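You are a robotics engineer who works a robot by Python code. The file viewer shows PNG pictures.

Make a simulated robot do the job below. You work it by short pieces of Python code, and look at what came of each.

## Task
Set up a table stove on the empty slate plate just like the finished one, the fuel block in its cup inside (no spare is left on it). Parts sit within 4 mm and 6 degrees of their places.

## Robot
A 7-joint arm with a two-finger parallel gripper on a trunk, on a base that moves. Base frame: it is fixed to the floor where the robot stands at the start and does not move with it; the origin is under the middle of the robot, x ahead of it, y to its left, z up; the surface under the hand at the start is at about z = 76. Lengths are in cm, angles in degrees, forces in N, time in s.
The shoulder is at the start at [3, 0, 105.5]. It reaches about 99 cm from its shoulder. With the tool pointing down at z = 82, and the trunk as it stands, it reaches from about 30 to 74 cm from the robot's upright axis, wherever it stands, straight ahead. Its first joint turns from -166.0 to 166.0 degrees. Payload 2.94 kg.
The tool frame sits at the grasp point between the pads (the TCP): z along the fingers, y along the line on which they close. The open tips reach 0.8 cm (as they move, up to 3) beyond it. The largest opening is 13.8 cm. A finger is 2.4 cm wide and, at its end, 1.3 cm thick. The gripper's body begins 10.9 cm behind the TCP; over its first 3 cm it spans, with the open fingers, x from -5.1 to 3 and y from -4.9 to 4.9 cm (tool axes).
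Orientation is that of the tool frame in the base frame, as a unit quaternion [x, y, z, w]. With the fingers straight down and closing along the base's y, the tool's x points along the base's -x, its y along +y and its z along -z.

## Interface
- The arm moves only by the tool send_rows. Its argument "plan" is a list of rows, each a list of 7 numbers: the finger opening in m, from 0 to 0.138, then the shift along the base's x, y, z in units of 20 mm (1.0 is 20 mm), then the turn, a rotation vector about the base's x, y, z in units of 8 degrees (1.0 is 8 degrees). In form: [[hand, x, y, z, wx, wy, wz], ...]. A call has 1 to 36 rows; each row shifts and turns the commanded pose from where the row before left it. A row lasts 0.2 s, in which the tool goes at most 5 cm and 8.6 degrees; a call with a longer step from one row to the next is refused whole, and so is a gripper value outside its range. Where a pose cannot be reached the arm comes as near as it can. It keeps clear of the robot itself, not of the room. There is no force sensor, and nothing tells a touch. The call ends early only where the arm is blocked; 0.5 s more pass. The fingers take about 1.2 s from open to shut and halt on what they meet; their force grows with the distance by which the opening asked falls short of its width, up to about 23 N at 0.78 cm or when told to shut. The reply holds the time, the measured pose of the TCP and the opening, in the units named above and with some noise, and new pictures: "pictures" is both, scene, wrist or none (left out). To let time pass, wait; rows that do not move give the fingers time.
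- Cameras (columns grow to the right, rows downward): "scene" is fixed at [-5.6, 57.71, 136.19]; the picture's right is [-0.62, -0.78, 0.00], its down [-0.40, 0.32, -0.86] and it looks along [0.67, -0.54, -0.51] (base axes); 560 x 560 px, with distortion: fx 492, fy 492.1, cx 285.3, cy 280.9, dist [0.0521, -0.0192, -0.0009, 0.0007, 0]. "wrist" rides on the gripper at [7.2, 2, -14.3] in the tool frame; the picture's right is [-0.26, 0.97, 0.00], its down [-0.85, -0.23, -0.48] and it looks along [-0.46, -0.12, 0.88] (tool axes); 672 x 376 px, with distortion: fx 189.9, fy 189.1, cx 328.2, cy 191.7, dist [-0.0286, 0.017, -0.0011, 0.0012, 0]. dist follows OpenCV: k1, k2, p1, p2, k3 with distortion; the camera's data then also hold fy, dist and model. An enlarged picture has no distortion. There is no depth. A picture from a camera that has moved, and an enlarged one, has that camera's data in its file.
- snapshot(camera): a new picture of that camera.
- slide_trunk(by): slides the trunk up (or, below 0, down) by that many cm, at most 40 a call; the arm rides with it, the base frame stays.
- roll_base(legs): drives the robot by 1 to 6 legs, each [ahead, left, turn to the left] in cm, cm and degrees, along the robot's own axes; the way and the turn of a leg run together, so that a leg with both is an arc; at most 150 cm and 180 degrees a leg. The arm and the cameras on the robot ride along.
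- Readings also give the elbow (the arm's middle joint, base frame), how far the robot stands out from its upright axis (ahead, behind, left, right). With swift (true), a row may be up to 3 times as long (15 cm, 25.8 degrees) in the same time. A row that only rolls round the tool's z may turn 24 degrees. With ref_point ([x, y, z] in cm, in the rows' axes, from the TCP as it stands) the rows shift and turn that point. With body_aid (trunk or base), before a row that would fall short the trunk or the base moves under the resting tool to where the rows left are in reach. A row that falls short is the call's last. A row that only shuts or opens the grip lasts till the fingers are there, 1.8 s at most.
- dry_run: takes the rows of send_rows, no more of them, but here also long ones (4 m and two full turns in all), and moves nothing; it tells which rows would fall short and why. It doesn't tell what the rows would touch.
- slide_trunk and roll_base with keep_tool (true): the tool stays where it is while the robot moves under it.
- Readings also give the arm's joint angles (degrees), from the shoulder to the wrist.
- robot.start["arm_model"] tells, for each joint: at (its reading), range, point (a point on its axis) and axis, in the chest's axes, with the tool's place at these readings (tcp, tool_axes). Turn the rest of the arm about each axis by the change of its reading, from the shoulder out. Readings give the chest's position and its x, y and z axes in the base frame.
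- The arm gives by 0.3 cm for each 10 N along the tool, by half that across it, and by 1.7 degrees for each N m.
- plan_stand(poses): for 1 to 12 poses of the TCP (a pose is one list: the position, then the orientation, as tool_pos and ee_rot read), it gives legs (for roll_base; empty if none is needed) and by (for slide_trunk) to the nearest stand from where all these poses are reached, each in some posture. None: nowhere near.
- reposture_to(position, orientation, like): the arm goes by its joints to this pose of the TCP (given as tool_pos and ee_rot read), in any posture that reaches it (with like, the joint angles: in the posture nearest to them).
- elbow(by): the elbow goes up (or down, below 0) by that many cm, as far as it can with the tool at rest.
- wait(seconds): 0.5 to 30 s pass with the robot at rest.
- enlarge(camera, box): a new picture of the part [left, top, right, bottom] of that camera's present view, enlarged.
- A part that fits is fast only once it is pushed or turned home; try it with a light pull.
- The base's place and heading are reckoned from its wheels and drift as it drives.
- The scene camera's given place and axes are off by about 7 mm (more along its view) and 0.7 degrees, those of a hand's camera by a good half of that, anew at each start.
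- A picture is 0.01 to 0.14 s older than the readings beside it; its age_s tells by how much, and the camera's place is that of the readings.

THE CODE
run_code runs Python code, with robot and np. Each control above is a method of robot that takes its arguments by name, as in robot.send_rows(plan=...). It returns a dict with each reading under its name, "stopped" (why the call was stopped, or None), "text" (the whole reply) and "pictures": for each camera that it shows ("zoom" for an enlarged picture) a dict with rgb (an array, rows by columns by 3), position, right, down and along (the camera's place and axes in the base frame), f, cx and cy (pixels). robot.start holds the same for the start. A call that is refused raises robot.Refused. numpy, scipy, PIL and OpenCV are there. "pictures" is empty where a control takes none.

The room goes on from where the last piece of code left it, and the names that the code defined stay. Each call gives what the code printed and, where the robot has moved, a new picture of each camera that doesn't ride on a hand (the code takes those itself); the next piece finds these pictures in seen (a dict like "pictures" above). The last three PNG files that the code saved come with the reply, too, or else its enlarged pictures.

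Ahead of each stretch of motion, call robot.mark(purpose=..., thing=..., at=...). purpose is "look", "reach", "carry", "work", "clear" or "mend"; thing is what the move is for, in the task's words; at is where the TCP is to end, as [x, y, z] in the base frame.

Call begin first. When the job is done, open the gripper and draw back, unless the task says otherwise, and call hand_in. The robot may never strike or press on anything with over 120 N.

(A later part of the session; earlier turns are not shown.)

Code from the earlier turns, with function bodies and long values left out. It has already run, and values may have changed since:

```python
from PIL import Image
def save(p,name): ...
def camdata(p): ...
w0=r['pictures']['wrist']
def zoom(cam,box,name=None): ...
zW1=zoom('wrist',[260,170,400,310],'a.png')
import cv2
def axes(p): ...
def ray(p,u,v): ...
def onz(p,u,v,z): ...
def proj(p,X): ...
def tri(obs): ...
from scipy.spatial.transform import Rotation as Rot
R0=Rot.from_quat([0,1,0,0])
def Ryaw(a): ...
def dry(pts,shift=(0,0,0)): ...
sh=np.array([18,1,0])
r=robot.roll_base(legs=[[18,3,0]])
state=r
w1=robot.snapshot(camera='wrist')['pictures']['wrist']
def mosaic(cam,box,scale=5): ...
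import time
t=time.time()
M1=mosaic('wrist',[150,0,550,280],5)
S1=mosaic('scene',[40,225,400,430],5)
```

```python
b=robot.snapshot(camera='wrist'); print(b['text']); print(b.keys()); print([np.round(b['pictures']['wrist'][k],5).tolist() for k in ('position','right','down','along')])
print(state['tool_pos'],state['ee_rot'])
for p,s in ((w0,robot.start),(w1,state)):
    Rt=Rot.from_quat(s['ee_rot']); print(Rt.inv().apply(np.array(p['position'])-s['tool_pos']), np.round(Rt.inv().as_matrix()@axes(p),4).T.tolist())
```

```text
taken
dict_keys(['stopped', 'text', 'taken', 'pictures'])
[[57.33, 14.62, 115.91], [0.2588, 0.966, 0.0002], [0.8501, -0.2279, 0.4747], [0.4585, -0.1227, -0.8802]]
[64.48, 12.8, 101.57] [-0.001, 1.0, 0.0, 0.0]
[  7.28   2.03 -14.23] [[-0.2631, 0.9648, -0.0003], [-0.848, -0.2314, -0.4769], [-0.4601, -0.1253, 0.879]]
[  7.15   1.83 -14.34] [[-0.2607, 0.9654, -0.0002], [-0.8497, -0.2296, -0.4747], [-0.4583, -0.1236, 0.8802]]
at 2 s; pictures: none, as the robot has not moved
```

```python
from scipy.optimize import least_squares
from scipy.ndimage import map_coordinates, gaussian_filter
P=dict(z0=76.,as_=8.5,hs=1.6,ar=6.1,hf=1.0,rro=3.1,rri=2.7,hr=1.5,ab=6.0,hb=8.0,ai=5.1,dl=0.6,aw=4.4,at=4.95,tt=0.4,tro=4.1,tri=3.4,th=1.6,
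 cro=2.6,cri=2.25,ch=3.0,fr=2.0,fh=2.8,pr=6.8,pri=6.4,ph=6.0,lr=7.2,lh=1.6,lt=0.8,hl=5.3,hw=0.65,hh=2.0,fl=19.0,
 Ex=85,Ey=-5,Ea=7,Fx=71,Fy=21,Fa=7,Bx=75,By=38,Ba=7,Tx=65,Ty=3,Ta=15,Cx=58,Cy=-11,Ux=86.5,Uy=9.5,Px=45.6,Py=1,Lx=49,Ly=25,La=37,Ga=7)
P={k:float(v) for k,v in P.items()}
PRI={}
def addp(k,v,s): P[k]=float(v); PRI[k]=(float(v),s)
for i in range(3):
    addp(f'sp{i}',0,0.8);addp(f'sr{i}',0,0.7);addp(f'wp{i}',0,0.3);addp(f'wr{i}',0,0.35)
for k in list(P):
    if k not in PRI: PRI[k]=(P[k],10.)
PRI['z0']=(76,0.5)
V={}
def addview(name,pic,sp=0.05,sr=0.08):
    V[name]=dict(pic); V[name]['cam']=pic.get('cam', 'scene' if abs(pic['position'][2]-136.19)<.01 else 'wrist'); V[name]['R']=axes(pic)
    if V[name]['cam']=='wrist':
        for i in range(3): addp(f'{name}p{i}',0,sp if np.isscalar(sp) else sp[i]); addp(f'{name}r{i}',0,sr if np.isscalar(sr) else sr[i])
def campose(name,p):
    v=V[name];g=lambda s:np.array([p[s+str(i)] for i in range(3)])
    rv=lambda s:cv2.Rodrigues(np.radians(g(s)))[0]
    if v['cam']=='scene': return v['position']+g('sp'), v['R']@rv('sr')
    return v['position']+v['R']@g('wp')+g(name+'p'), rv(name+'r')@v['R']@rv('wr')
def pj(name,p,X):
    o,R=campose(name,p);c=(np.atleast_2d(X)-o)@R;v=V[name]
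    return np.c_[c[:,0]/c[:,2]*v['f']+v['cx'],c[:,1]/c[:,2]*v['f']+v['cy']]
def cal(name):
    o,R=campose(name,P);d=dict(V[name]);d.update(position=o,right=R[:,0],down=R[:,1],along=R[:,2]);return d
class E(dict): pass
_cc={}
def ev(e,p):
    if not isinstance(e,str): return e
    if e not in _cc: _cc[e]=compile(e,'','eval')
    return eval(_cc[e],{},p)
def loc(p,o,x,y,z):
    a=np.radians(p.get(o+'a',0.));c,s=np.cos(a),np.sin(a)
    x,y,z=np.broadcast_arrays(x,y,z)
    return np.stack([p[o+'x']+c*x-s*y,p[o+'y']+s*x+c*y,p['z0']+z],-1)
PTS=[]  # view,obj,x,y,z,uv
def corners(view,o,a,z,d):
    for k,uv in d.items():
        sx,sy=['1' if c=='+' else '-1' for c in k]
        PTS.append((view,o,f'{sx}*({a})',f'{sy}*({a})',z,np.array(uv,float)))
def curve(p,c,t):
    if c[0]=='circ':
        r=ev(c[2],p); return loc(p,c[1],r*np.cos(t),r*np.sin(t),ev(c[3],p))
    A=np.array([ev(e,p) for e in c[2]],float);B=np.array([ev(e,p) for e in c[3]],float)
    X=A+(B-A)*np.asarray(t)[:,None]; return loc(p,c[1],X[:,0],X[:,1],X[:,2])
CUR=[] # view,curve,uv array,weight
def curve_res(p,view,c,uv):
    t=np.linspace(0,2*np.pi,181) if c[0]=='circ' else np.array([-.2,1.2])
    q=pj(view,p,curve(p,c,t)); A=q[:-1];D=q[1:]-A
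    if c[0]=='circ':
        i=np.argmin((((A+D/2)[None]-uv[:,None])**2).sum(-1),1)
    else: i=np.zeros(len(uv),int)
    d=D[i]/np.linalg.norm(D[i],axis=1)[:,None];e=uv-A[i]
    return e[:,0]*d[:,1]-e[:,1]*d[:,0]
def fit(free=None,verbose=True):
    keys=list(P) if free is None else free
    def res(x):
        p=dict(P);p.update(zip(keys,x));r=[]
        for v,o,x_,y_,z_,uv in PTS: r.append((pj(v,p,loc(p,o,ev(x_,p),ev(y_,p),ev(z_,p)))[0]-uv)/1.5)
        for v,c,uv,w in CUR: r.append(curve_res(p,v,c,uv)*w)
        r=np.concatenate(r); r=np.sign(r)*np.sqrt(2*4*(np.sqrt(1+r*r/4)-1))
        return np.r_[r,[(p[k]-PRI[k][0])/PRI[k][1] for k in keys]]
    s=least_squares(res,[P[k] for k in keys],method='lm',diff_step=None,x_scale=1.0,max_nfev=4000)
    P.update(zip(keys,map(float,s.x)))
    global SD; SD=dict(zip(keys,np.sqrt(np.diag(np.linalg.inv(s.jac.T@s.jac)))))
    if verbose: print('cost',round(s.cost,1),'n',len(s.fun)-len(keys))
def show(keys=None): print('  '.join(f'{k}={P[k]:.2f}±{SD.get(k,0):.2f}' for k in (keys or P)))
addview('S1',S1);addview('M1',M1);addview('W0',zW1,sp=(0.4,0.4,0.05),sr=(0.08,0.08,0.4))
corners('S1','B','ab','hb',{'++':(39,454),'+-':(341,331),'--':(501,450),'-+':(190,594)})
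corners('S1','B','ai','hb',{'++':(72,458),'+-':(334,345),'--':(470,451),'-+':(200,572)})
corners('S1','B','ab',0,{'-+':(238,776),'--':(531,627),'++':(87,626)})
corners('S1','F','ab','hb+hf',{'++':(510,301),'-+':(687,420),'--':(940,302)})
corners('S1','F','ai','hb+hf',{'++':(537,302),'-+':(691,404),'--':(912,301)})
corners('S1','F','as_','hs',{'-+':(692,660),'--':(1037,471)})
corners('S1','F','as_',0,{'-+':(697,692),'--':(1037,503)})
corners('S1','F','ar','hs',{'-+':(709,601),'--':(955,471)})
corners('S1','E','as_','hs',{'+-':(1089,60),'--':(1317,163),'-+':(1070,283)})
corners('S1','E','as_',0,{'-+':(1071,313),'--':(1317,189)})
corners('S1','E','ar','hs',{'+-':(1088,88),'--':(1250,162),'++':(911,162)})
corners('S1','T','at','tt',{'++':(1031,424),'-+':(1220,506),'--':(1357,399),'+-':(1173,326)})
corners('S1','T','at',0,{'-+':(1220,514)})
corners('M1','B','ab','hb',{'-+':(1944,533),'++':(1910,868),'--':(1531,682)})
corners('M1','B','ai','hb',{'-+':(1913,568),'++':(1886,855),'--':(1560,696)})
corners('M1','B','ab',0,{'--':(1419,638),'-+':(1736,517)})
corners('M1','F','as_','hs',{'--':(905,651),'-+':(1343,465),'+-':(1041,997)})
corners('M1','F','ar','hs',{'--':(983,685),'-+':(1291,560)})
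corners('M1','F','ab','hb+hf',{'--':(1004,745),'-+':(1380,597)})
corners('M1','F','ai','hb+hf',{'--':(1035,758),'-+':(1359,634)})
corners('M1','E','as_','hs',{'-+':(762,961),'++':(901,1219),'+-':(626,1302)})
corners('M1','E','as_',0,{'-+':(766,946),'++':(901,1197)})
corners('M1','E','ar','hs',{'++':(843,1200),'+-':(641,1262),'-+':(740,1020)})
corners('M1','T','at','tt',{'--':(528,688),'-+':(731,554),'++':(866,775),'+-':(676,883)})
corners('W0','T','at','tt',{'++':(393,126),'-+':(342,46),'--':(248,95),'+-':(305,168)})
corners('W0','E','as_','hs',{'-+':(342,202),'--':(197,246),'+-':(265,337),'++':(395,303)})
corners('W0','F','as_','hs',{'--':(416,86),'+-':(467,216)})
corners('W0','F','ab','hb+hf',{'--':(473,160)})
def cpts(view,c,pts,w=1/1.5): CUR.append((view,c,np.array(pts,float),w))
cpts('S1',('circ','C','cro','ch'),[(1468,325),(1588,328),(1525,293),(1530,355)])
cpts('M1',('circ','C','cro','ch'),[(223,672),(366,705),(280,619),(312,757)])
cpts('S1',('circ','E','rro','hr'),[(1018,165),(1142,163),(1080,136),(1080,191)])
cpts('M1',('circ','E','rro','hr'),[(625,1145),(747,1152),(682,1102),(692,1197)])
cpts('S1',('circ','T','tro','th'),[(1089,385),(1301,388),(1195,331),(1195,447)])
cpts('M1',('circ','T','tro','th'),[(582,722),(807,745),(685,623),(705,846)])
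cpts('S1',('circ','P','pr','ph'),[(1365,490),(1730,510),(1535,393),(1560,605)])
cpts('M1',('circ','P','pr','ph'),[(96,50),(420,447),(200,345),(601,230)])
cpts('S1',('circ','L','lr','lh'),[(763,815),(1182,795),(975,670),(965,962)])
cpts('M1',('circ','L','lr','lh'),[(946,90),(1145,352),(1412,20),(1300,272)])
cpts('M1',('circ','U','fr','fh'),[(917,1118),(1003,1118),(960,1154),(958,1082)])
cpts('M1',('circ','U','fr',0),[(957,1047),(930,1058),(986,1058)])
cpts('W0',('circ','U','fr','fh'),[(408,266),(448,264),(429,283)])
cpts('S1',('circ','F','lr','fl'),[(514,170),(900,135),(720,66),(690,241)])
cpts('M1',('circ','F','lr','fl'),[(1043,950),(1270,1137),(1340,668)])
for v,o,z,d in [('S1','L','lh+hh',{(-1,1):(897,864),(1,1):(895,864),(1,-1):(1003,656),(-1,-1):(1039,662)})]: pass
t=time.time();fit();show();print(time.time()-t)
for v,o,x_,y_,z_,uv in PTS:
    e=pj(v,P,loc(P,o,ev(x_,P),ev(y_,P),ev(z_,P)))[0]-uv
    if np.linalg.norm(e)>2.5: print(v,o,x_,y_,z_,e)
```

```text
cost 61.0 n 209
z0=76.11±0.36  as_=8.51±0.07  hs=1.58±0.04  ar=6.11±0.05  hf=1.55±0.04  rro=3.12±0.04  rri=2.70±10.00  hr=1.58±0.06  ab=5.97±0.05  hb=8.14±0.07  ai=5.19±0.04  dl=0.60±10.00  aw=4.40±10.00  at=5.08±0.04  tt=0.24±0.06  tro=4.60±0.04  tri=3.40±10.00  th=1.51±0.07  cro=2.67±0.03  cri=2.25±10.00  ch=2.46±0.10  fr=2.13±0.05  fh=3.01±0.13  pr=6.91±0.06  pri=6.40±10.00  ph=5.41±0.09  lr=7.17±0.06  lh=0.89±0.07  lt=0.80±10.00  hl=5.30±10.00  hw=0.65±10.00  hh=2.00±10.00  fl=16.51±0.14  Ex=85.48±0.43  Ey=-4.74±0.39  Ea=7.23±0.30  Fx=71.61±0.34  Fy=22.03±0.31  Fa=7.35±0.30  Bx=74.52±0.37  By=39.28±0.35  Ba=7.34±0.30  Tx=65.48±0.33  Ty=3.37±0.33  Ta=15.30±0.33  Cx=59.42±0.34  Cy=-10.70±0.39  Ux=86.02±0.43  Uy=9.55±0.35  Px=46.79±0.31  Py=0.99±0.33  Lx=49.83±0.29  Ly=25.10±0.29  La=34.65±9.45  Ga=7.00±10.00  sp0=0.18±0.56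  sr0=0.26±0.07  wp0=-0.10±0.28  wr0=-0.04±0.11  sp1=0.65±0.50  sr1=-0.17±0.25  wp1=0.02±0.29  wr1=-0.10±0.16  sp2=-0.55±0.35  sr2=-0.55±0.16  wp2=-0.04±0.25  wr2=-0.14±0.25  M1p0=0.00±0.05  M1r0=0.00±0.08  M1p1=-0.00±0.05  M1r1=-0.02±0.07  M1p2=-0.00±0.05  M1r2=-0.00±0.08  W0p0=-0.07±0.18  W0r0=-0.01±0.08  W0p1=0.01±0.16  W0r1=0.02±0.07  W0p2=0.00±0.05  W0r2=0.13±0.18
39.31587266921997
S1 B 1*(ab) 1*(ab) hb [ 0.91 -2.6 ]
S1 B 1*(ai) 1*(ai) hb [-1.66 -6.54]
S1 B 1*(ai) -1*(ai) hb [-2.53  1.06]
S1 B 1*(ab) 1*(ab) 0 [2.62 0.97]
S1 T -1*(at) 1*(at) 0 [-0.74 -2.68]
M1 B -1*(ab) -1*(ab) hb [2.65 1.29]
M1 B -1*(ab) 1*(ab) 0 [ 1.83 -2.27]
at 2 s; pictures: none, as the robot has not moved
```

```python
# object instances: (kind, pose key, base z expression)
def sq(o,a,z):
    return [('line',o,(f'{sx}*({a})',f'{sy}*({a})',z),(f'{tx}*({a})',f'{ty}*({a})',z)) for (sx,sy),(tx,ty) in zip([(1,1),(1,-1),(-1,-1),(-1,1)],[(1,-1),(-1,-1),(-1,1),(1,1)])]
def vert(o,a,z1,z2): return [('line',o,(f'{sx}*({a})',f'{sy}*({a})',z1),(f'{sx}*({a})',f'{sy}*({a})',z2)) for sx,sy in [(1,1),(1,-1),(-1,-1),(-1,1)]]
def edges(kind,o,b):
    Z=lambda s:f'({b})+({s})'
    if kind=='slate': return sq(o,'as_',Z('hs'))+sq(o,'as_',Z(0))+vert(o,'as_',Z(0),Z('hs'))+sq(o,'ar',Z('hs'))+sq(o,'ar',Z('hf'))+[('circ',o,'rro',Z('hr')),('circ',o,'rri',Z('hr'))]
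    if kind=='body': return sq(o,'ab',Z('hb'))+sq(o,'ai',Z('hb'))+vert(o,'ab',Z(0),Z('hb'))+(sq(o,'ab',Z(0)) if b=='0' else [])+sq(o,'aw',Z('hb-dl'))
    if kind=='triv': return sq(o,'at',Z('tt'))+(sq(o,'at',Z(0)) if b=='0' else [])+[('circ',o,'tro',Z('th')),('circ',o,'tri',Z('th'))]
    if kind=='cup': return [('circ',o,'cro',Z('ch')),('circ',o,'cri',Z('ch'))]
    if kind=='fuel': return [('circ',o,'fr',Z('fh'))]+([('circ',o,'fr',Z(0))] if b=='0' else [])
    if kind=='pot': return [('circ',o,'pr',Z('ph')),('circ',o,'pri',Z('ph'))]
    if kind=='lid':
        c=[(1,1),(1,-1),(-1,-1),(-1,1)]
        return [('circ',o,'lr',Z('lh')),('circ',o,'lr',Z('lh-lt'))]+[('line',o,(f'{a[0]}*hw',f'{a[1]}*hl',Z('lh+hh')),(f'{d[0]}*hw',f'{d[1]}*hl',Z('lh+hh'))) for a,d in zip(c,c[1:]+c[:1])]+[('line',o,(f'{a[0]}*hw',f'{a[1]}*hl',Z('lh')),(f'{d[0]}*hw',f'{d[1]}*hl',Z('lh'))) for a,d in zip(c,c[1:]+c[:1])]
def inside(kind,o,b,X,p,e=0.04):
    a=np.radians(p.get(o+'a',0));dx=X[...,0]-p[o+'x'];dy=X[...,1]-p[o+'y']
    x=np.cos(a)*dx+np.sin(a)*dy;y=-np.sin(a)*dx+np.cos(a)*dy;z=X[...,2]-p['z0']-ev(b,p)
    m=np.maximum(abs(x),abs(y));r=np.hypot(x,y);g=type('o',(),p)
    if kind=='slate': return (z>-1)&(m<g.as_-e)&((z<g.hf-e)|((m>g.ar+e)&(z<g.hs-e))|((r>g.rri+e)&(r<g.rro-e)&(z<g.hr-e)))
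    if kind=='body': return (z>0)&(m<g.ab-e)&(((m>g.aw+e)&(z<g.hb-g.dl-e))|((m>g.ai+e)&(z<g.hb-e)))
    if kind=='triv': return (z>0)&(r>g.tri+e)&(((m<g.at-e)&(z<g.tt-e))|((r<g.tro-e)&(z<g.th-e)))
    if kind=='cup': return (z>0)&(r<g.cro-e)&(r>g.cri+e)&(z<g.ch-e)
    if kind=='fuel': return (z>0)&(r<g.fr-e)&(z<g.fh-e)
    if kind=='pot': return (z>0)&(z<g.ph-e)&(r<np.minimum(g.pr,3.6+z*1.3)-e)&((r>g.pri+e)|(z<g.ph-2))
    if kind=='lid': return ((z>0)&(z<g.lh-e)&(r<g.lr-e))|((z>0)&(z<g.lh+g.hh-e)&(abs(x)<g.hw-e)&(abs(y)<g.hl-e))
def visible(view,X,objs,p):
    o,_=campose(view,p);d=o-X;d/=np.linalg.norm(d,axis=1)[:,None]
    Q=X[:,None]+d[:,None]*np.r_[np.arange(0.1,3,0.07),np.arange(3,30,0.25)][None,:,None]
    bad=np.zeros(len(X),bool)
    for k,oo,b in objs: bad|=inside(k,oo,b,Q,p).any(1)
    return ~bad
VOBJ={};VMASK={};VSKIP={}
def snap(view,rng=4,thr=4,use=None):
    global CUR
    CUR=[c for c in CUR if c[0]!=view]
    img=gaussian_filter(V[view]['rgb'].astype(float),(1,1,0));H,W=img.shape[:2]
    mask=np.zeros((H,W),np.uint8)
    for poly in VMASK.get(view,[]): cv2.fillPoly(mask,[np.array(poly,np.int32)],1)
    for k,o,b in VOBJ[view]:
        if o in VSKIP.get(view,()) or (o,k) in VSKIP.get(view,()): continue
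        for c in edges(k,o,b):
            t=np.linspace(0,2*np.pi,40,endpoint=False) if c[0]=='circ' else np.linspace(.08,.92,12 if c[2][2]==c[3][2] else 5)
            X=curve(P,c,t);ok=visible(view,X,VOBJ[view],P)
            o_,R_=campose(view,P); ok&=((X-o_)@R_)[:,2]>3
            q=pj(view,P,X);d=pj(view,P,curve(P,c,t+1e-3))-q;d/=np.linalg.norm(d,axis=1)[:,None];n=np.c_[d[:,1],-d[:,0]]
            out=[]
            for qi,ni,di,oki in zip(q,n,d,ok):
                if not oki or not(10<qi[0]<W-10 and 10<qi[1]<H-10) or mask[int(qi[1]),int(qi[0])]: continue
                s=np.arange(-rng-1,rng+1.01,.25)
                pts=qi+s[:,None,None]*ni+np.arange(-2,3)[None,:,None]*di
                pr=np.stack([map_coordinates(img[...,ch],[pts[...,1],pts[...,0]],order=1).mean(1) for ch in range(3)],1)
                g=np.linalg.norm(pr[8:]-pr[:-8],axis=1)/2/np.sqrt(3)*2;s2=s[4:-4];i=np.argmax(g)
                if g[i]<thr or i in(0,len(g)-1): continue
                out.append(qi+s2[i]*ni)
            if len(out)>=3: CUR.append((view,c,np.array(out),1/1.2))
def overlay(view,name,box=None,sc=1):
    im=V[view]['rgb'].copy()
    if box is None: box=(0,0,im.shape[1],im.shape[0])
    im=cv2.resize(im[box[1]:box[3],box[0]:box[2]],None,fx=sc,fy=sc,interpolation=cv2.INTER_CUBIC)
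    T=lambda q:((q-box[:2]+.5)*sc-.5)
    for k,o,b in VOBJ[view]:
        for c in edges(k,o,b):
            t=np.linspace(0,2*np.pi,160) if c[0]=='circ' else np.linspace(0,1,40)
            X=curve(P,c,t);ok=visible(view,X,VOBJ[view],P)
            for q in T(pj(view,P,X[ok])) if ok.any() else []:
                if abs(q).max()<1e4: cv2.circle(im,tuple(int(round(x)) for x in q),1 if sc>1 else 0,(0,255,0),-1)
    for v,c,uv,w in CUR:
        if v==view:
            for q in T(uv): cv2.circle(im,tuple(int(round(x)) for x in q),2,(255,0,255),1)
    Image.fromarray(im).save(name)
P['hf']=1.1;P['cri']=2.3;P['tri']=3.85;P['pri']=6.55;P['rri']=2.78
addp('fb',1.55,10)
PTS=[(v,o,x,y,z.replace('hb+hf','hb+fb') if isinstance(z,str) else z,uv) for v,o,x,y,z,uv in PTS]
addp('Gx',P['Fx'],1);addp('Gy',P['Fy'],1);addp('gb',P['fl']-P['lh'],10)
for v,o,z,d in [('S1','L','lh+hh',{(-1,1):(932,869),(1,1):(895,864),(1,-1):(1003,656),(-1,-1):(1039,662)}),('S1','G','gb+lh+hh',{(1,1):(568,139),(-1,1):(586,152),(1,-1):(808,48),(-1,-1):(829,59)}),('M1','L','lh+hh',{(1,-1):(1084,247),(-1,-1):(1051,220)}),('M1','G','gb+lh+hh',{(1,-1):(1133,1053),(-1,-1):(1120,1017)})]:
    for (sx,sy),uv in d.items(): PTS.append((v,o,f'{sx}*hw',f'{sy}*hl',z,np.array(uv,float)))
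CUR=[(v,(c if c[3]!='fl' else ('circ','G','lr','gb+lh')),uv,w) for v,c,uv,w in CUR]
OBJ0=[('slate','E','0'),('slate','F','0'),('body','F','fb'),('body','B','0'),('triv','T','0'),('cup','C','0'),('fuel','U','0'),('pot','P','0'),('lid','L','0'),('lid','G','gb'),('pot','G','gb+lh-lt-ph')]
for v in ('S1','M1','W0'): VOBJ[v]=OBJ0; VSKIP[v]=[('G','pot')]
VMASK['M1']=[[(440,970),(530,950),(590,1070),(510,1200),(400,1404),(60,1404),(200,1250)],[(1285,750),(1400,740),(1590,790),(1700,920),(1900,950),(1900,1404),(1450,1404),(1400,1000),(1290,910)]]
VMASK['W0']=[[(0,120),(130,55),(165,120),(50,310),(70,378),(0,378)],[(540,0),(672,0),(672,378),(620,300),(640,170),(545,50)],[(0,378),(672,378),(672,290),(70,370)]]
fit();show(['hl','hw','hh','La','Ga','gb','fb'])
overlay('S1','a.png');overlay('M1','b.png')
```

```text
cost 68.2 n 233
hl=5.43±0.05  hw=0.64±0.02  hh=2.13±0.04  La=37.29±0.37  Ga=6.89±0.46  gb=15.47±0.13  fb=1.55±0.04
at 2 s; pictures: a.png
```

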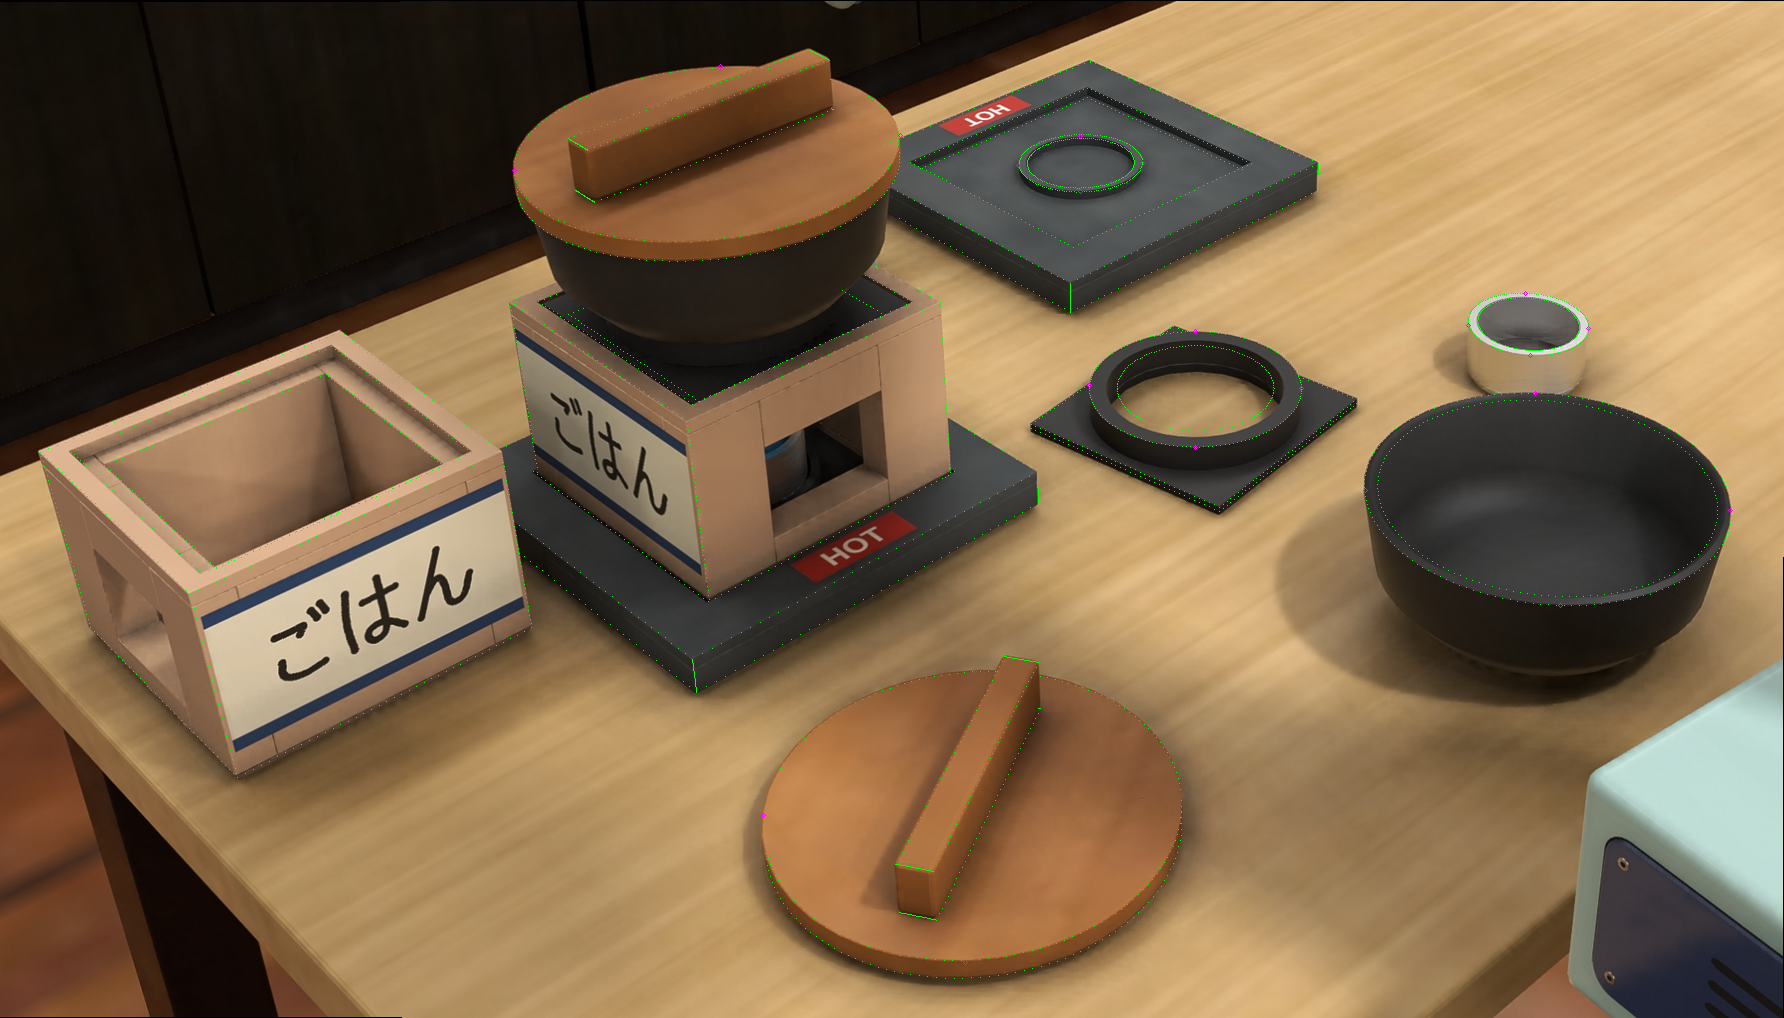

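```python
class Tr(dict):
    def __getitem__(s,k): s.used.add(k); return dict.__getitem__(s,k)
    def get(s,k,d=None):
        if k in s: s.used.add(k)
        return dict.get(s,k,d)
_cp={}
_campose0=campose
def campose(name,p):
    v=V[name]
    ks=[s+str(i) for s in (('sp','sr') if v['cam']=='scene' else ('wp','wr',name+'p',name+'r')) for i in range(3)]
    key=(name,)+tuple(p[k] for k in ks)
    if key not in _cp:
        if len(_cp)>20000: _cp.clear()
        _cp[key]=_campose0(name,p)
    return _cp[key]
def fit(free=None,iters=8,verbose=True):
    keys=list(P) if free is None else list(free); idx={k:i for i,k in enumerate(keys)}
    def mk_pt(v,o,x_,y_,z_,uv): return lambda p:(pj(v,p,loc(p,o,ev(x_,p),ev(y_,p),ev(z_,p)))[0]-uv)/1.5
    for it in range(iters):
        fs=[mk_pt(*a) for a in PTS]
        for v,c,uv,w in CUR:
            t=np.linspace(0,2*np.pi,721) if c[0]=='circ' else np.linspace(-.1,1.1,121)
            q=pj(v,P,curve(P,c,t));i=np.argmin(((q[None,:-1]-uv[:,None])**2).sum(-1),1)
            d=q[i+1]-q[i];d/=np.linalg.norm(d,axis=1)[:,None];n=np.c_[d[:,1],-d[:,0]]
            fs.append((lambda v,c,uv,w,t,n:(lambda p:((pj(v,p,curve(p,c,t))-uv)*n).sum(1)*w))(v,c,uv,w,t[i],n))
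        H=np.diag([1/PRI[k][1]**2 for k in keys]);g=np.array([(P[k]-PRI[k][0])/PRI[k][1]**2 for k in keys]);rr=[]
        for f in fs:
            tp=Tr(P);tp.used=set();r=f(tp);ks=[k for k in tp.used if k in idx];rr.append(r)
            if not ks: continue
            J=[];p=dict(P)
            for k in ks:
                p[k]=P[k]+1e-4;J.append((f(p)-r)/1e-4);p[k]=P[k]
            J=np.array(J).T;w=1/(1+(r/1.5)**2);ii=[idx[k] for k in ks]
            H[np.ix_(ii,ii)]+=J.T@(J*w[:,None]);g[ii]+=J.T@(w*r)
        dx=-np.linalg.solve(H,g)
        for k,d in zip(keys,dx): P[k]+=float(d)
        if abs(dx).max()<2e-3: break
    global SD; SD=dict(zip(keys,np.sqrt(np.diag(np.linalg.inv(H)))))
    rr=np.concatenate(rr)
    if verbose: print('n',len(rr),'median|r|',round(float(np.median(abs(rr))),2),'step',round(float(abs(dx).max()),4))
for k,v in dict(hf=1.1,cri=2.3,tri=3.85,pri=6.55,rri=2.78,dl=0.6,aw=4.4,lt=0.8).items(): addp(k,v,0.5)
addp('bb',0,0.5)
PTS=[(v,o,x,y,(f'bb+{z}' if o=='B' else z),uv) for v,o,x,y,z,uv in PTS]
OBJ0[3]=('body','B','bb')
t=time.time();fit();show(['bb','hb','fb','ab','z0']);print(time.time()-t)
z1=zoom('scene',[60,330,153,423],'a.png')
z2=zoom('wrist',[430,90,542,153],'b.png')
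print(tri([(cal('S1'),940,302),(cal('M1'),1004,745)]),tri([(cal('S1'),687,420),(cal('M1'),1380,597)]),tri([(cal('S1'),190,594),(cal('M1'),1944,533)]),tri([(cal('S1'),238,776),(cal('M1'),1736,517)]))
```

```text
n 233 median|r| 0.39 step 0.0017
bb=0.12±0.07  hb=8.12±0.08  fb=1.61±0.07  ab=5.97±0.05  z0=76.10±0.35
1.37062406539917
(array([66.41, 15.38, 85.78]), [np.float64(0.0024937270630776298), np.float64(0.0024937270630803086)]) (array([64.9 , 27.21, 85.83]), [np.float64(0.007077244745289747), np.float64(0.007077244745298257)]) (array([67.8 , 44.49, 84.32]), [np.float64(0.023034077600138637), np.float64(0.023034077600124124)]) (array([67.85, 44.44, 76.17]), [np.float64(0.013151844279276317), np.float64(0.013151844279297359)])
at 2 s; pictures: a.png, b.png
```

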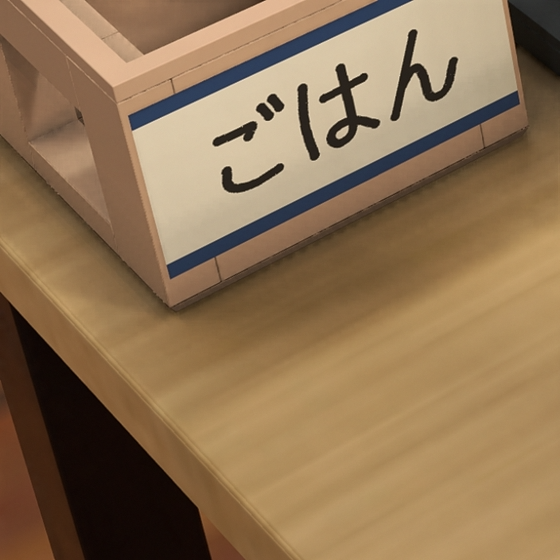

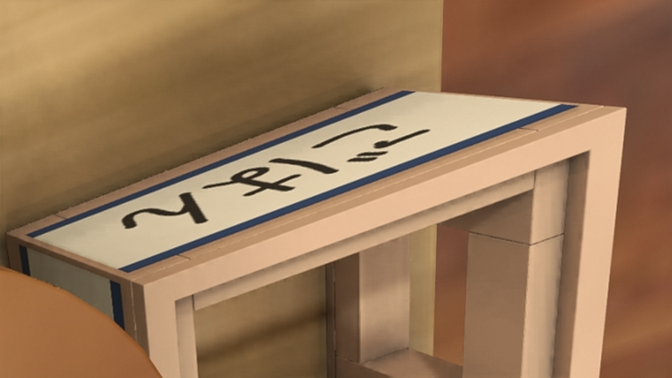

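```python
for it in range(2):
    for v in ('S1','M1','W0'): snap(v,rng=3 if v!='W0' else 2)
    fit()
show([k for k in P if k[:2] not in('W0','M1')])
def ortho(view,x0,x1,y0,y1,z,res=0.05):
    xs=np.arange(x0,x1,res);ys=np.arange(y0,y1,res);X,Y=np.meshgrid(xs,ys,indexing='ij')
    q=pj(view,P,np.c_[X.ravel(),Y.ravel(),np.full(X.size,z)]).astype(np.float32).reshape(*X.shape,2)
    return cv2.remap(V[view]['rgb'],q[...,0],q[...,1],cv2.INTER_LINEAR)
for reg in [(50,58,8,16),(66,76,-12,-5),(56,61,18,30),(72,76,-2,8),(54,64,34,42)]:
    out=[]
    for z in np.arange(75.2,76.8,0.1):
        a,b=[ortho(v,*reg,z).astype(float).mean(2) for v in('S1','M1')]
        a,b=[gaussian_filter(i,2)-gaussian_filter(i,10) for i in(a,b)]
        out.append(np.corrcoef(a.ravel(),b.ravel())[0,1])
    print(reg,round(75.2+0.1*np.argmax(out),2),round(max(out),2))
overlay('M1','a.png',(200,520,1100,1330),1.3);overlay('S1','b.png',(880,40,1750,620),1.5)
```

```text
n 2563 median|r| 0.24 step 0.0023
n 2631 median|r| 0.24 step 0.0012
z0=76.01±0.35  as_=8.51±0.07  hs=1.70±0.02  ar=6.11±0.05  hf=1.20±0.02  rro=3.08±0.03  rri=2.77±0.02  hr=1.68±0.02  ab=5.99±0.05  hb=8.13±0.07  ai=5.22±0.04  dl=0.60±0.01  aw=4.41±0.03  at=5.12±0.04  tt=0.35±0.02  tro=4.60±0.04  tri=3.84±0.03  th=1.59±0.02  cro=2.65±0.02  cri=2.29±0.02  ch=2.50±0.03  fr=2.10±0.02  fh=3.26±0.05  pr=6.90±0.05  pri=6.54±0.05  ph=5.52±0.05  lr=7.21±0.06  lh=1.13±0.02  lt=0.78±0.01  hl=5.51±0.04  hw=0.65±0.01  hh=2.08±0.02  fl=19.00±10.00  Ex=85.39±0.40  Ey=-4.63±0.37  Ea=7.22±0.28  Fx=71.59±0.32  Fy=22.11±0.29  Fa=7.28±0.28  Bx=74.47±0.34  By=39.35±0.33  Ba=7.26±0.28  Tx=65.43±0.31  Ty=3.47±0.31  Ta=15.17±0.29  Cx=59.39±0.32  Cy=-10.63±0.36  Ux=85.93±0.39  Uy=9.66±0.33  Px=46.73±0.29  Py=1.12±0.31  Lx=49.77±0.27  Ly=25.22±0.28  La=37.36±0.30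  Ga=8.09±0.33  sp0=0.16±0.55  sr0=0.23±0.03  wp0=-0.09±0.27  wr0=0.10±0.07  sp1=0.60±0.49  sr1=-0.20±0.24  wp1=0.04±0.28  wr1=-0.01±0.14  sp2=-0.60±0.33  sr2=-0.42±0.14  wp2=-0.07±0.25  wr2=-0.07±0.24  fb=1.67±0.04  Gx=71.61±0.32  Gy=22.05±0.29  gb=15.45±0.12  bb=0.22±0.04
(50, 58, 8, 16) 75.9 0.98
(66, 76, -12, -5) 75.9 0.25
(56, 61, 18, 30) 76.0 0.44
(72, 76, -2, 8) 76.1 0.8
(54, 64, 34, 42) 75.9 0.91
at 2 s; pictures: a.png, b.png
```

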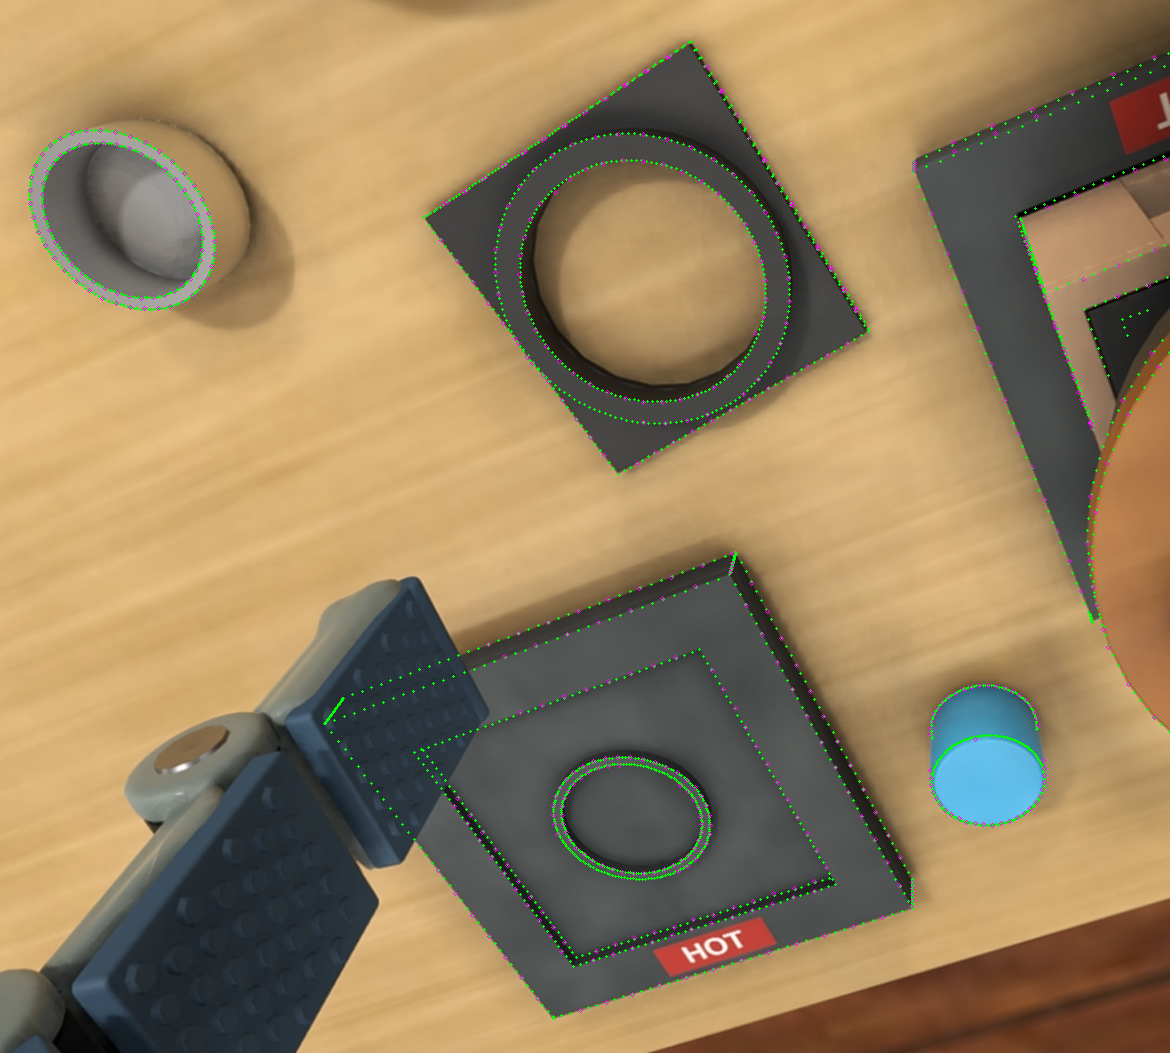

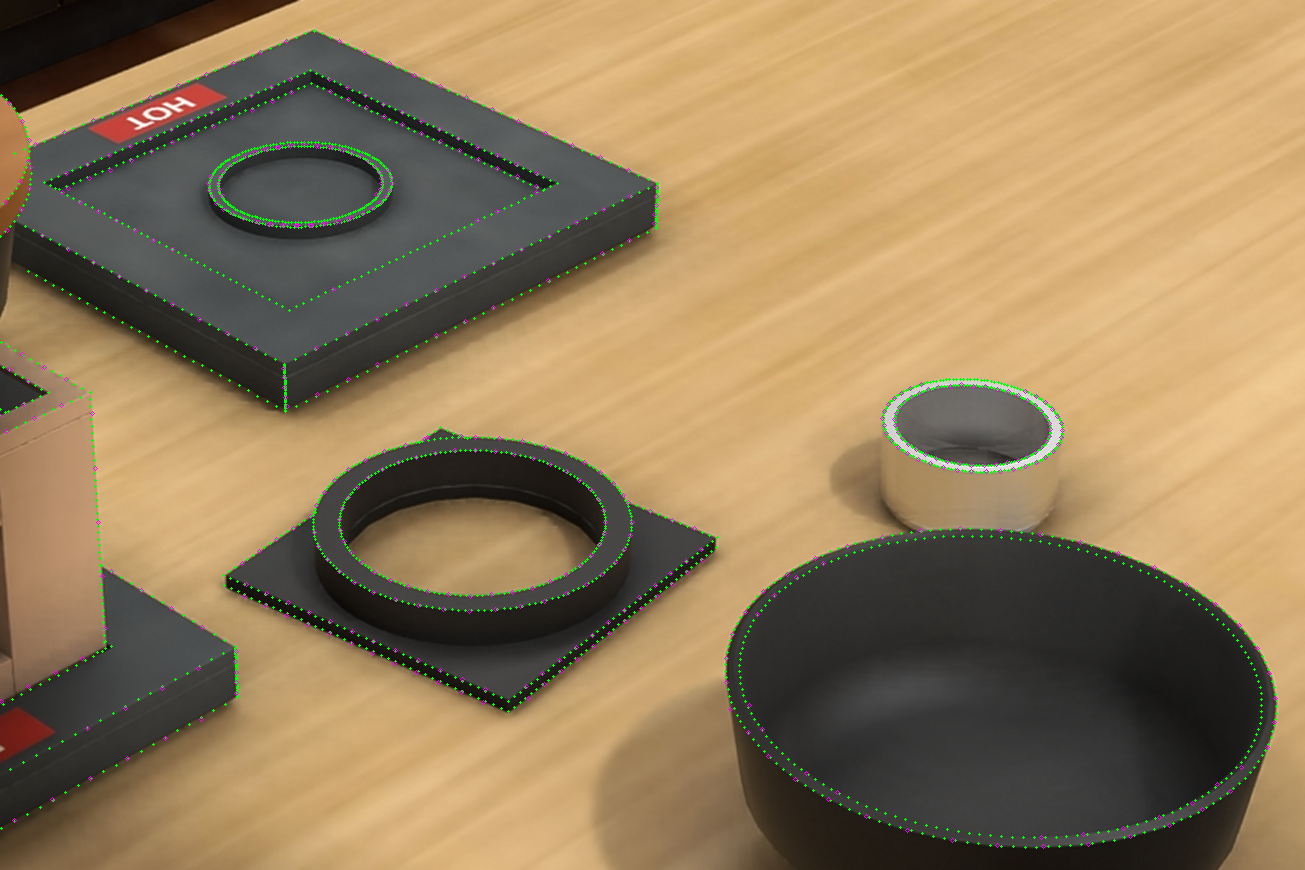

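```python
cmd=dict(p=np.array([64.52,12.70,101.6]),R=Ryaw(0.1),g=13.8)
def rows_for(wps,vmax=4.0,wmax=7.5,blend=4.0,slow_end=None):
    # wps: list of (pos, yaw or Rotation, opening cm)
    pts=[cmd['p']]+[np.array(w[0],float) for w in wps]
    Rs=[cmd['R']]+[Ryaw(w[1]) if np.isscalar(w[1]) else w[1] for w in wps]
    rv=[np.zeros(3)]+[(R*cmd['R'].inv()).as_rotvec(degrees=True) for R in Rs[1:]]
    gs=[cmd['g']]+[w[2] for w in wps]
    K=np.array([np.r_[p,r,g] for p,r,g in zip(pts,rv,gs)])
    D=[K[0]]
    for i in range(1,len(K)-1):
        l0=np.linalg.norm(K[i,:3]-K[i-1,:3]);l1=np.linalg.norm(K[i+1,:3]-K[i,:3])
        a=K[i]+(K[i-1]-K[i])*min(.5,blend/max(l0,1e-6));b=K[i]+(K[i+1]-K[i])*min(.5,blend/max(l1,1e-6))
        D+=[(1-t)**2*a+2*t*(1-t)*K[i]+t*t*b for t in np.linspace(0,1,15)]
    D=np.array(D+[K[-1]]);d=np.diff(D,axis=0)
    c=np.maximum(np.maximum(np.linalg.norm(d[:,:3],axis=1)/vmax,np.linalg.norm(d[:,3:6],axis=1)/wmax),1e-6);s=np.r_[0,np.cumsum(c)]
    n=max(2,int(np.ceil(s[-1]+1.8)))
    k=np.arange(n);v=np.minimum(1,np.minimum((k+1)/2.6,(n-k)/3.2))
    while v.sum()<s[-1]:
        n+=1;k=np.arange(n);v=np.minimum(1,np.minimum((k+1)/2.6,(n-k)/3.2))
    u=np.cumsum(v)/v.sum()*s[-1]
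    Q=np.stack([np.interp(u,s,D[:,j]) for j in range(7)],1)
    rows=[];p=cmd['p'];R=cmd['R']
    for q in Q:
        Rn=Rot.from_rotvec(q[3:6],degrees=True)*cmd['R']
        rows.append([float(x) for x in [min(0.138,max(0,q[6]/100)),*((q[:3]-p)/2),*((Rn*R.inv()).as_rotvec(degrees=True)/8)]]);p=q[:3];R=Rn
    return rows,dict(p=p,R=R,g=gs[-1])
def yaw_of(R):
    y=R.apply([0,1,0]); return np.degrees(np.arctan2(-y[0],y[1]))
def report(r):
    R=Rot.from_quat(r['ee_rot'])
    print('t',r['time'],'stopped',r['stopped'],'pos',r['tool_pos'],'err',np.array(r['tool_pos'])-cmd['p'],'rot err',(R*cmd['R'].inv()).as_rotvec(degrees=True),'open',r['opening'],'joints',r['joint angles'],'chest',r['chest position'])
def send(rows,end):
    global state
    assert len(rows)<=36,len(rows)
    r=robot.send_rows(plan=rows);state=r;cmd.update(end);report(r);return r
def go(wps,check=True,**k):
    rows,end=rows_for(wps,**k)
    if check:
        d=robot.dry_run(plan=rows)
        if 'every row' not in d['text']: print('NOT SENT',d['text']);return None
    return send(rows,end)
def grip(g,n=1): return send([[g/100,0,0,0,0,0,0]]*n,dict(g=g))
robot.mark(purpose='reach',thing='fuel cup',at=[P['Cx'],P['Cy'],79.7])
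r=go([((P['Cx'],P['Cy']+2,91),0,8.5),((P['Cx'],P['Cy'],84.5),0,7.6)])
M2=mosaic('wrist',[215,30,460,290],4); save(M2,'a.png'); print(M2['rgb'].shape)
Z2=zoom('scene',[300,215,394,309],'b.png')
Z2b=zoom('scene',[290,130,420,260],'c.png')
```

```text
t 4.5 stopped None pos [59.29, -10.65, 84.5] err [-0.1  -0.02  0.  ] rot err [ 0.34 -0.    0.11] open 7.56 joints [11.8, 22.7, -9.4, 120.1, 6.3, 37.8, -25.3] chest [17.88, 3.1, 105.63]
(1056, 992, 3)
at 5 s; pictures: scene, a.png, b.png, c.png
```

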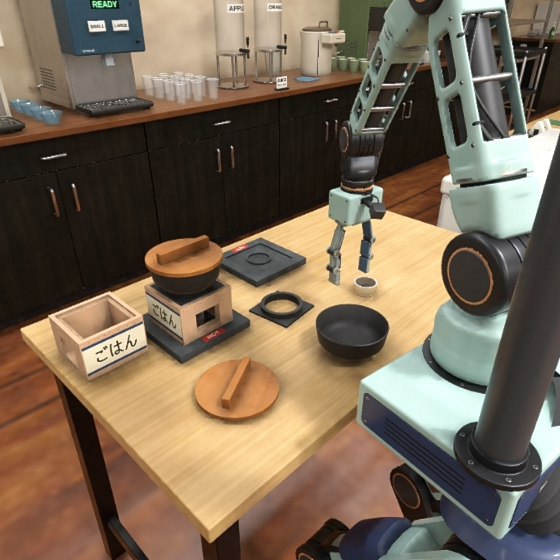

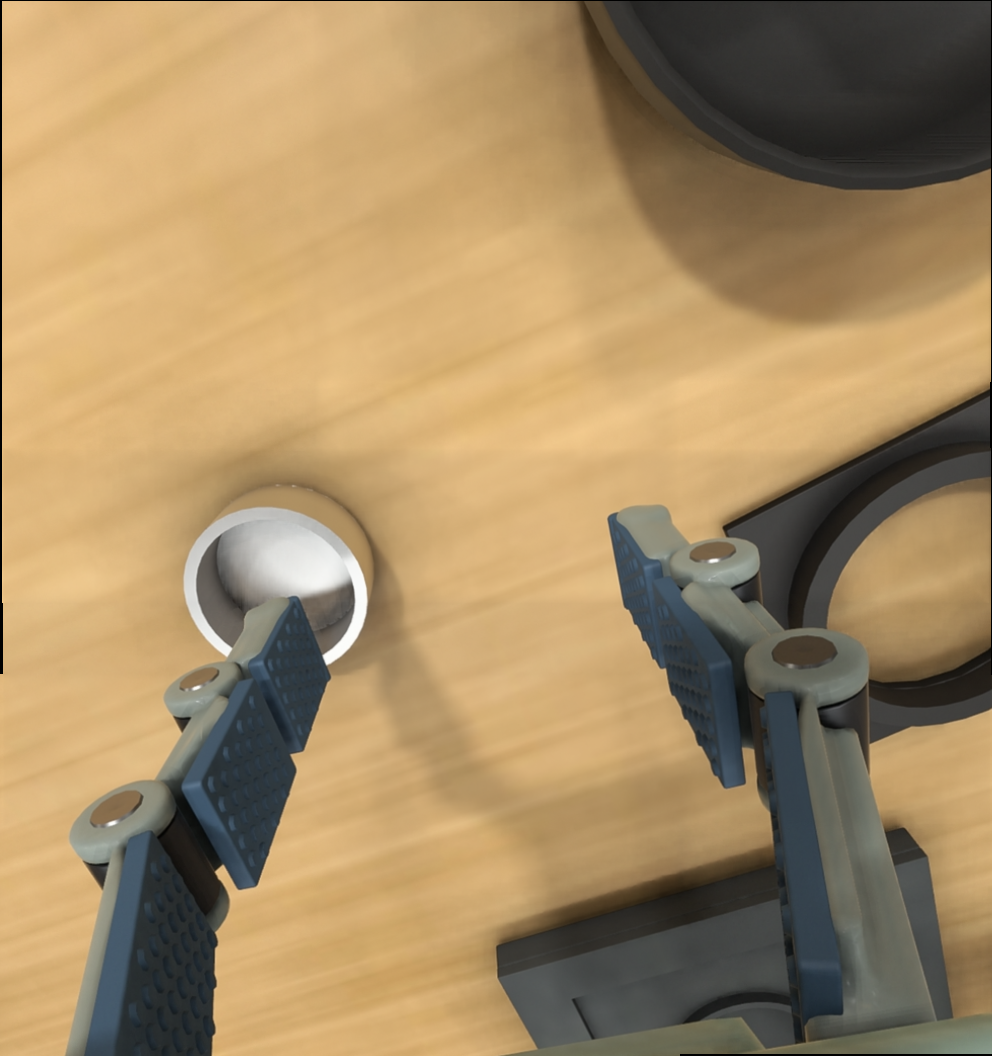

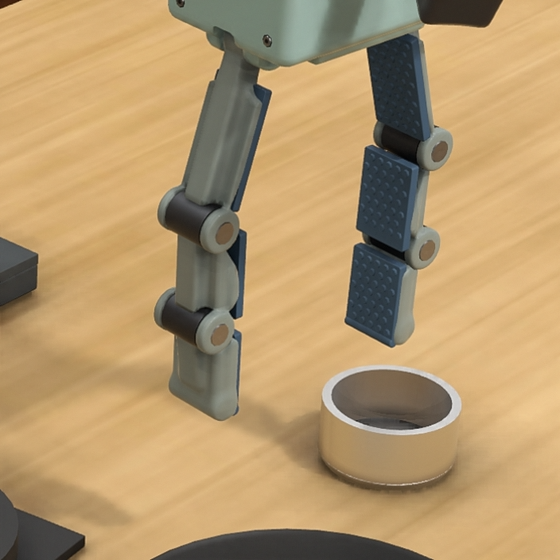

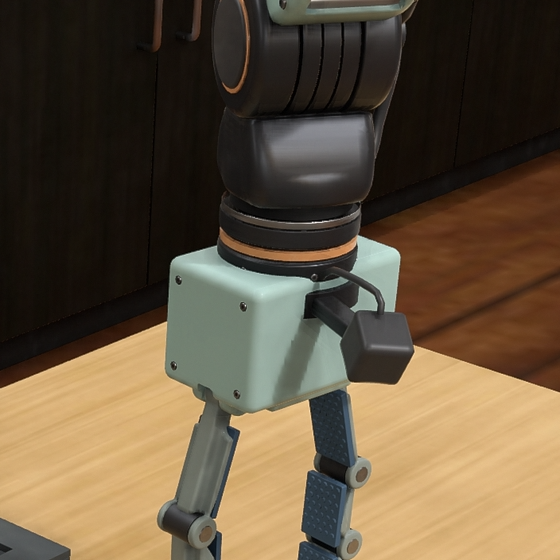

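```python
S2=mosaic('scene',[40,225,400,430],5)
d=np.abs(gaussian_filter(S2['rgb'].astype(float),(1.5,1.5,0))-gaussian_filter(S1['rgb'].astype(float),(1.5,1.5,0))).mean(2)
Image.fromarray(np.clip(d*5,0,255).astype(np.uint8)).resize((1190,679)).save('a.png')
addview('M2',M2);addview('Z2',Z2)
print('cup now',onz(cal('M2'),276,590,78.5),onz(cal('Z2'),391,400,78.5))
Rt=Rot.from_quat(state['ee_rot'])
for nm,a,b in [('-y tip +x',(296,597),(395,346)),('-y tip -x',(330,677),(345,322)),('+y tip +x',(609,516),(237,414))]:
    X,e=tri([(cal('M2'),*a),(cal('Z2'),*b)]);print(nm,X,Rt.inv().apply(X-cmd['p']),e)
print(state['text'])
```

```text
cup now [ 59.18 -16.19  78.5 ] [ 59.41 -16.11  78.5 ]
-y tip +x [ 58.24 -14.58  81.94] [ 1.16 -3.97  2.53] [np.float64(0.06390018466054895), np.float64(0.06390018466056051)]
-y tip -x [ 60.66 -14.51  81.91] [-1.26 -3.9   2.57] [np.float64(0.008175677714963612), np.float64(0.008175677714960658)]
+y tip +x [58.36 -6.76 81.76] [1.03 3.85 2.76] [np.float64(0.030736736180527188), np.float64(0.03073673618052435)]
time: 4.5
tool_pos: [59.29, -10.65, 84.5]
ee_rot: [-0.001, 1.0, 0.003, 0.0]
opening: 7.56
joint angles: [11.8, 22.7, -9.4, 120.1, 6.3, 37.8, -25.3]
elbow: [37.33, -0.95, 137.32]
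joints allow a turn about the tool's z of: [250.0, -210.0]
trunk travel left (down, up): [-27.5, 17.9]
robot x, y, heading: [17.74, 2.85, -0.1]
stands out: [46.7, 28.3, 28.3, 28.3]
chest position: [17.88, 3.1, 105.63]
chest axes: [[1.0, 0.0033, -0.0001], [-0.0033, 1.0, 0.0001], [0.0001, -0.0001, 1.0]]
at 5 s; pictures: a.png
```

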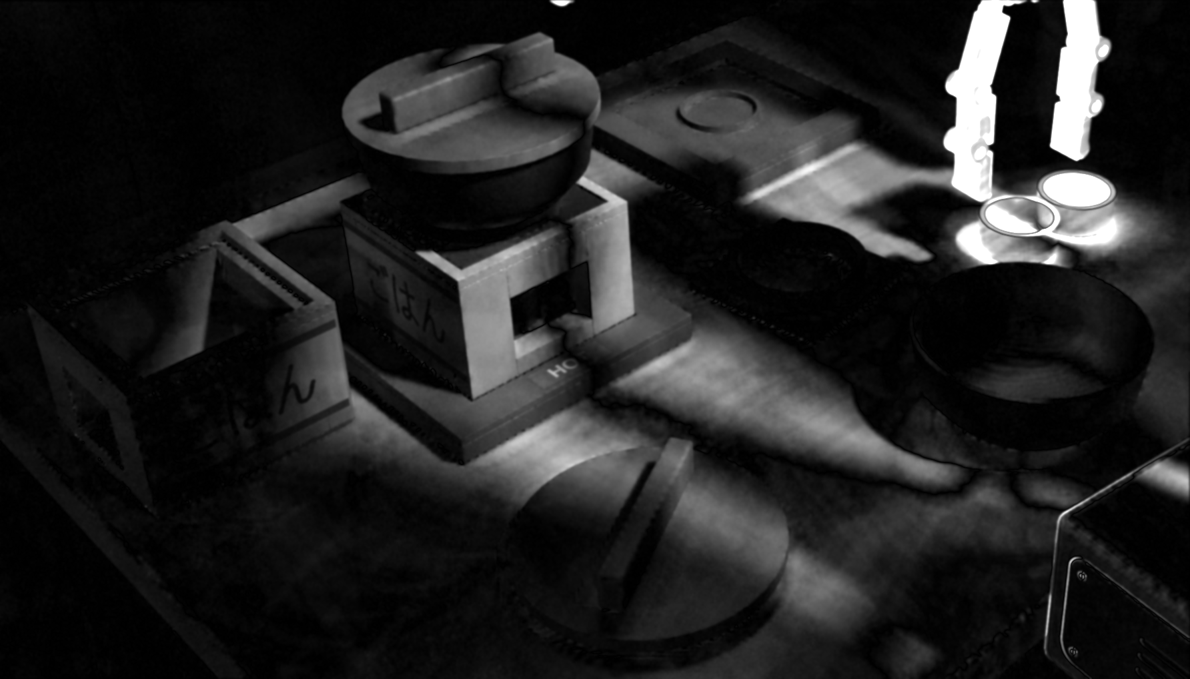

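```python
addp('Dx',59.3,10);addp('Dy',-16.15,10)
OBJ1=[o if o[1]!='C' else ('cup','D','0') for o in OBJ0]
VOBJ['M2']=OBJ1;VOBJ['Z2']=OBJ1
VMASK['M2']=[[(240,590),(305,585),(340,680),(310,760),(260,900),(220,1056),(60,1056),(60,820),(160,680)],[(600,500),(670,495),(770,540),(790,620),(880,650),(880,800),(940,1020),(780,1056),(720,800),(650,660)],[(480,1056),(740,1010),(992,1005),(992,1056)]]
VMASK['Z2']=[[(150,0),(280,0),(250,430),(150,400)],[(340,0),(500,0),(460,250),(410,355),(340,330)]]
cpts('M2',('circ','D','cro','ch'),[(184,585),(270,507),(368,600),(215,650),(340,535)]);cpts('Z2',('circ','D','cro','ch'),[(321,395),(462,403),(388,366),(394,435)])
cpts('M2',('circ','P','pr','ph'),[(880,189),(700,128),(620,40)])
corners('M2','T','at','tt',{'--':(724,530)});corners('M2','E','as_','hs',{'--':(499,977),'-+':(927,856)})
fit()
for it in range(2):
    for v in ('M2','Z2'): snap(v,rng=3)
    fit()
KEY=['z0','Dx','Dy','Ex','Ey','Ea','Ux','Uy','Bx','By','Ba','Tx','Ty','Ta','Px','Py','Lx','Ly','La','ch','fh','cro','as_','wp0','wp1','wp2','wr0','wr1','wr2']
show(KEY);show([k for k in P if k[:2] in('M1','M2','W0')]);overlay('M2','a.png')
```

```text
n 2649 median|r| 0.25 step 0.0011
n 2882 median|r| 0.24 step 0.0017
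n 2889 median|r| 0.24 step 0.0012
z0=76.13±0.25  Dx=59.21±0.28  Dy=-16.18±0.28  Ex=85.09±0.29  Ey=-4.75±0.29  Ea=6.88±0.16  Ux=85.70±0.29  Uy=9.48±0.29  Bx=74.45±0.29  By=39.13±0.29  Ba=6.96±0.16  Tx=65.25±0.28  Ty=3.41±0.28  Ta=14.88±0.17  Px=46.60±0.27  Py=1.17±0.27  Lx=49.76±0.27  Ly=25.18±0.27  La=37.05±0.19  ch=2.47±0.02  fh=3.25±0.04  cro=2.64±0.01  as_=8.48±0.02  wp0=-0.12±0.27  wp1=-0.01±0.27  wp2=-0.05±0.25  wr0=0.11±0.06  wr1=-0.14±0.09  wr2=0.23±0.14
M1p0=-0.04±0.05  M1r0=0.02±0.05  M1p1=-0.05±0.04  M1r1=-0.05±0.05  M1p2=0.02±0.04  M1r2=0.04±0.06  W0p0=0.03±0.06  W0r0=-0.05±0.06  W0p1=0.09±0.07  W0r1=0.09±0.05  W0p2=0.06±0.04  W0r2=0.21±0.07  M2p0=0.03±0.05  M2r0=0.03±0.06  M2p1=0.04±0.05  M2r1=-0.03±0.06  M2p2=-0.08±0.04  M2r2=-0.06±0.06
at 5 s; pictures: a.png
```

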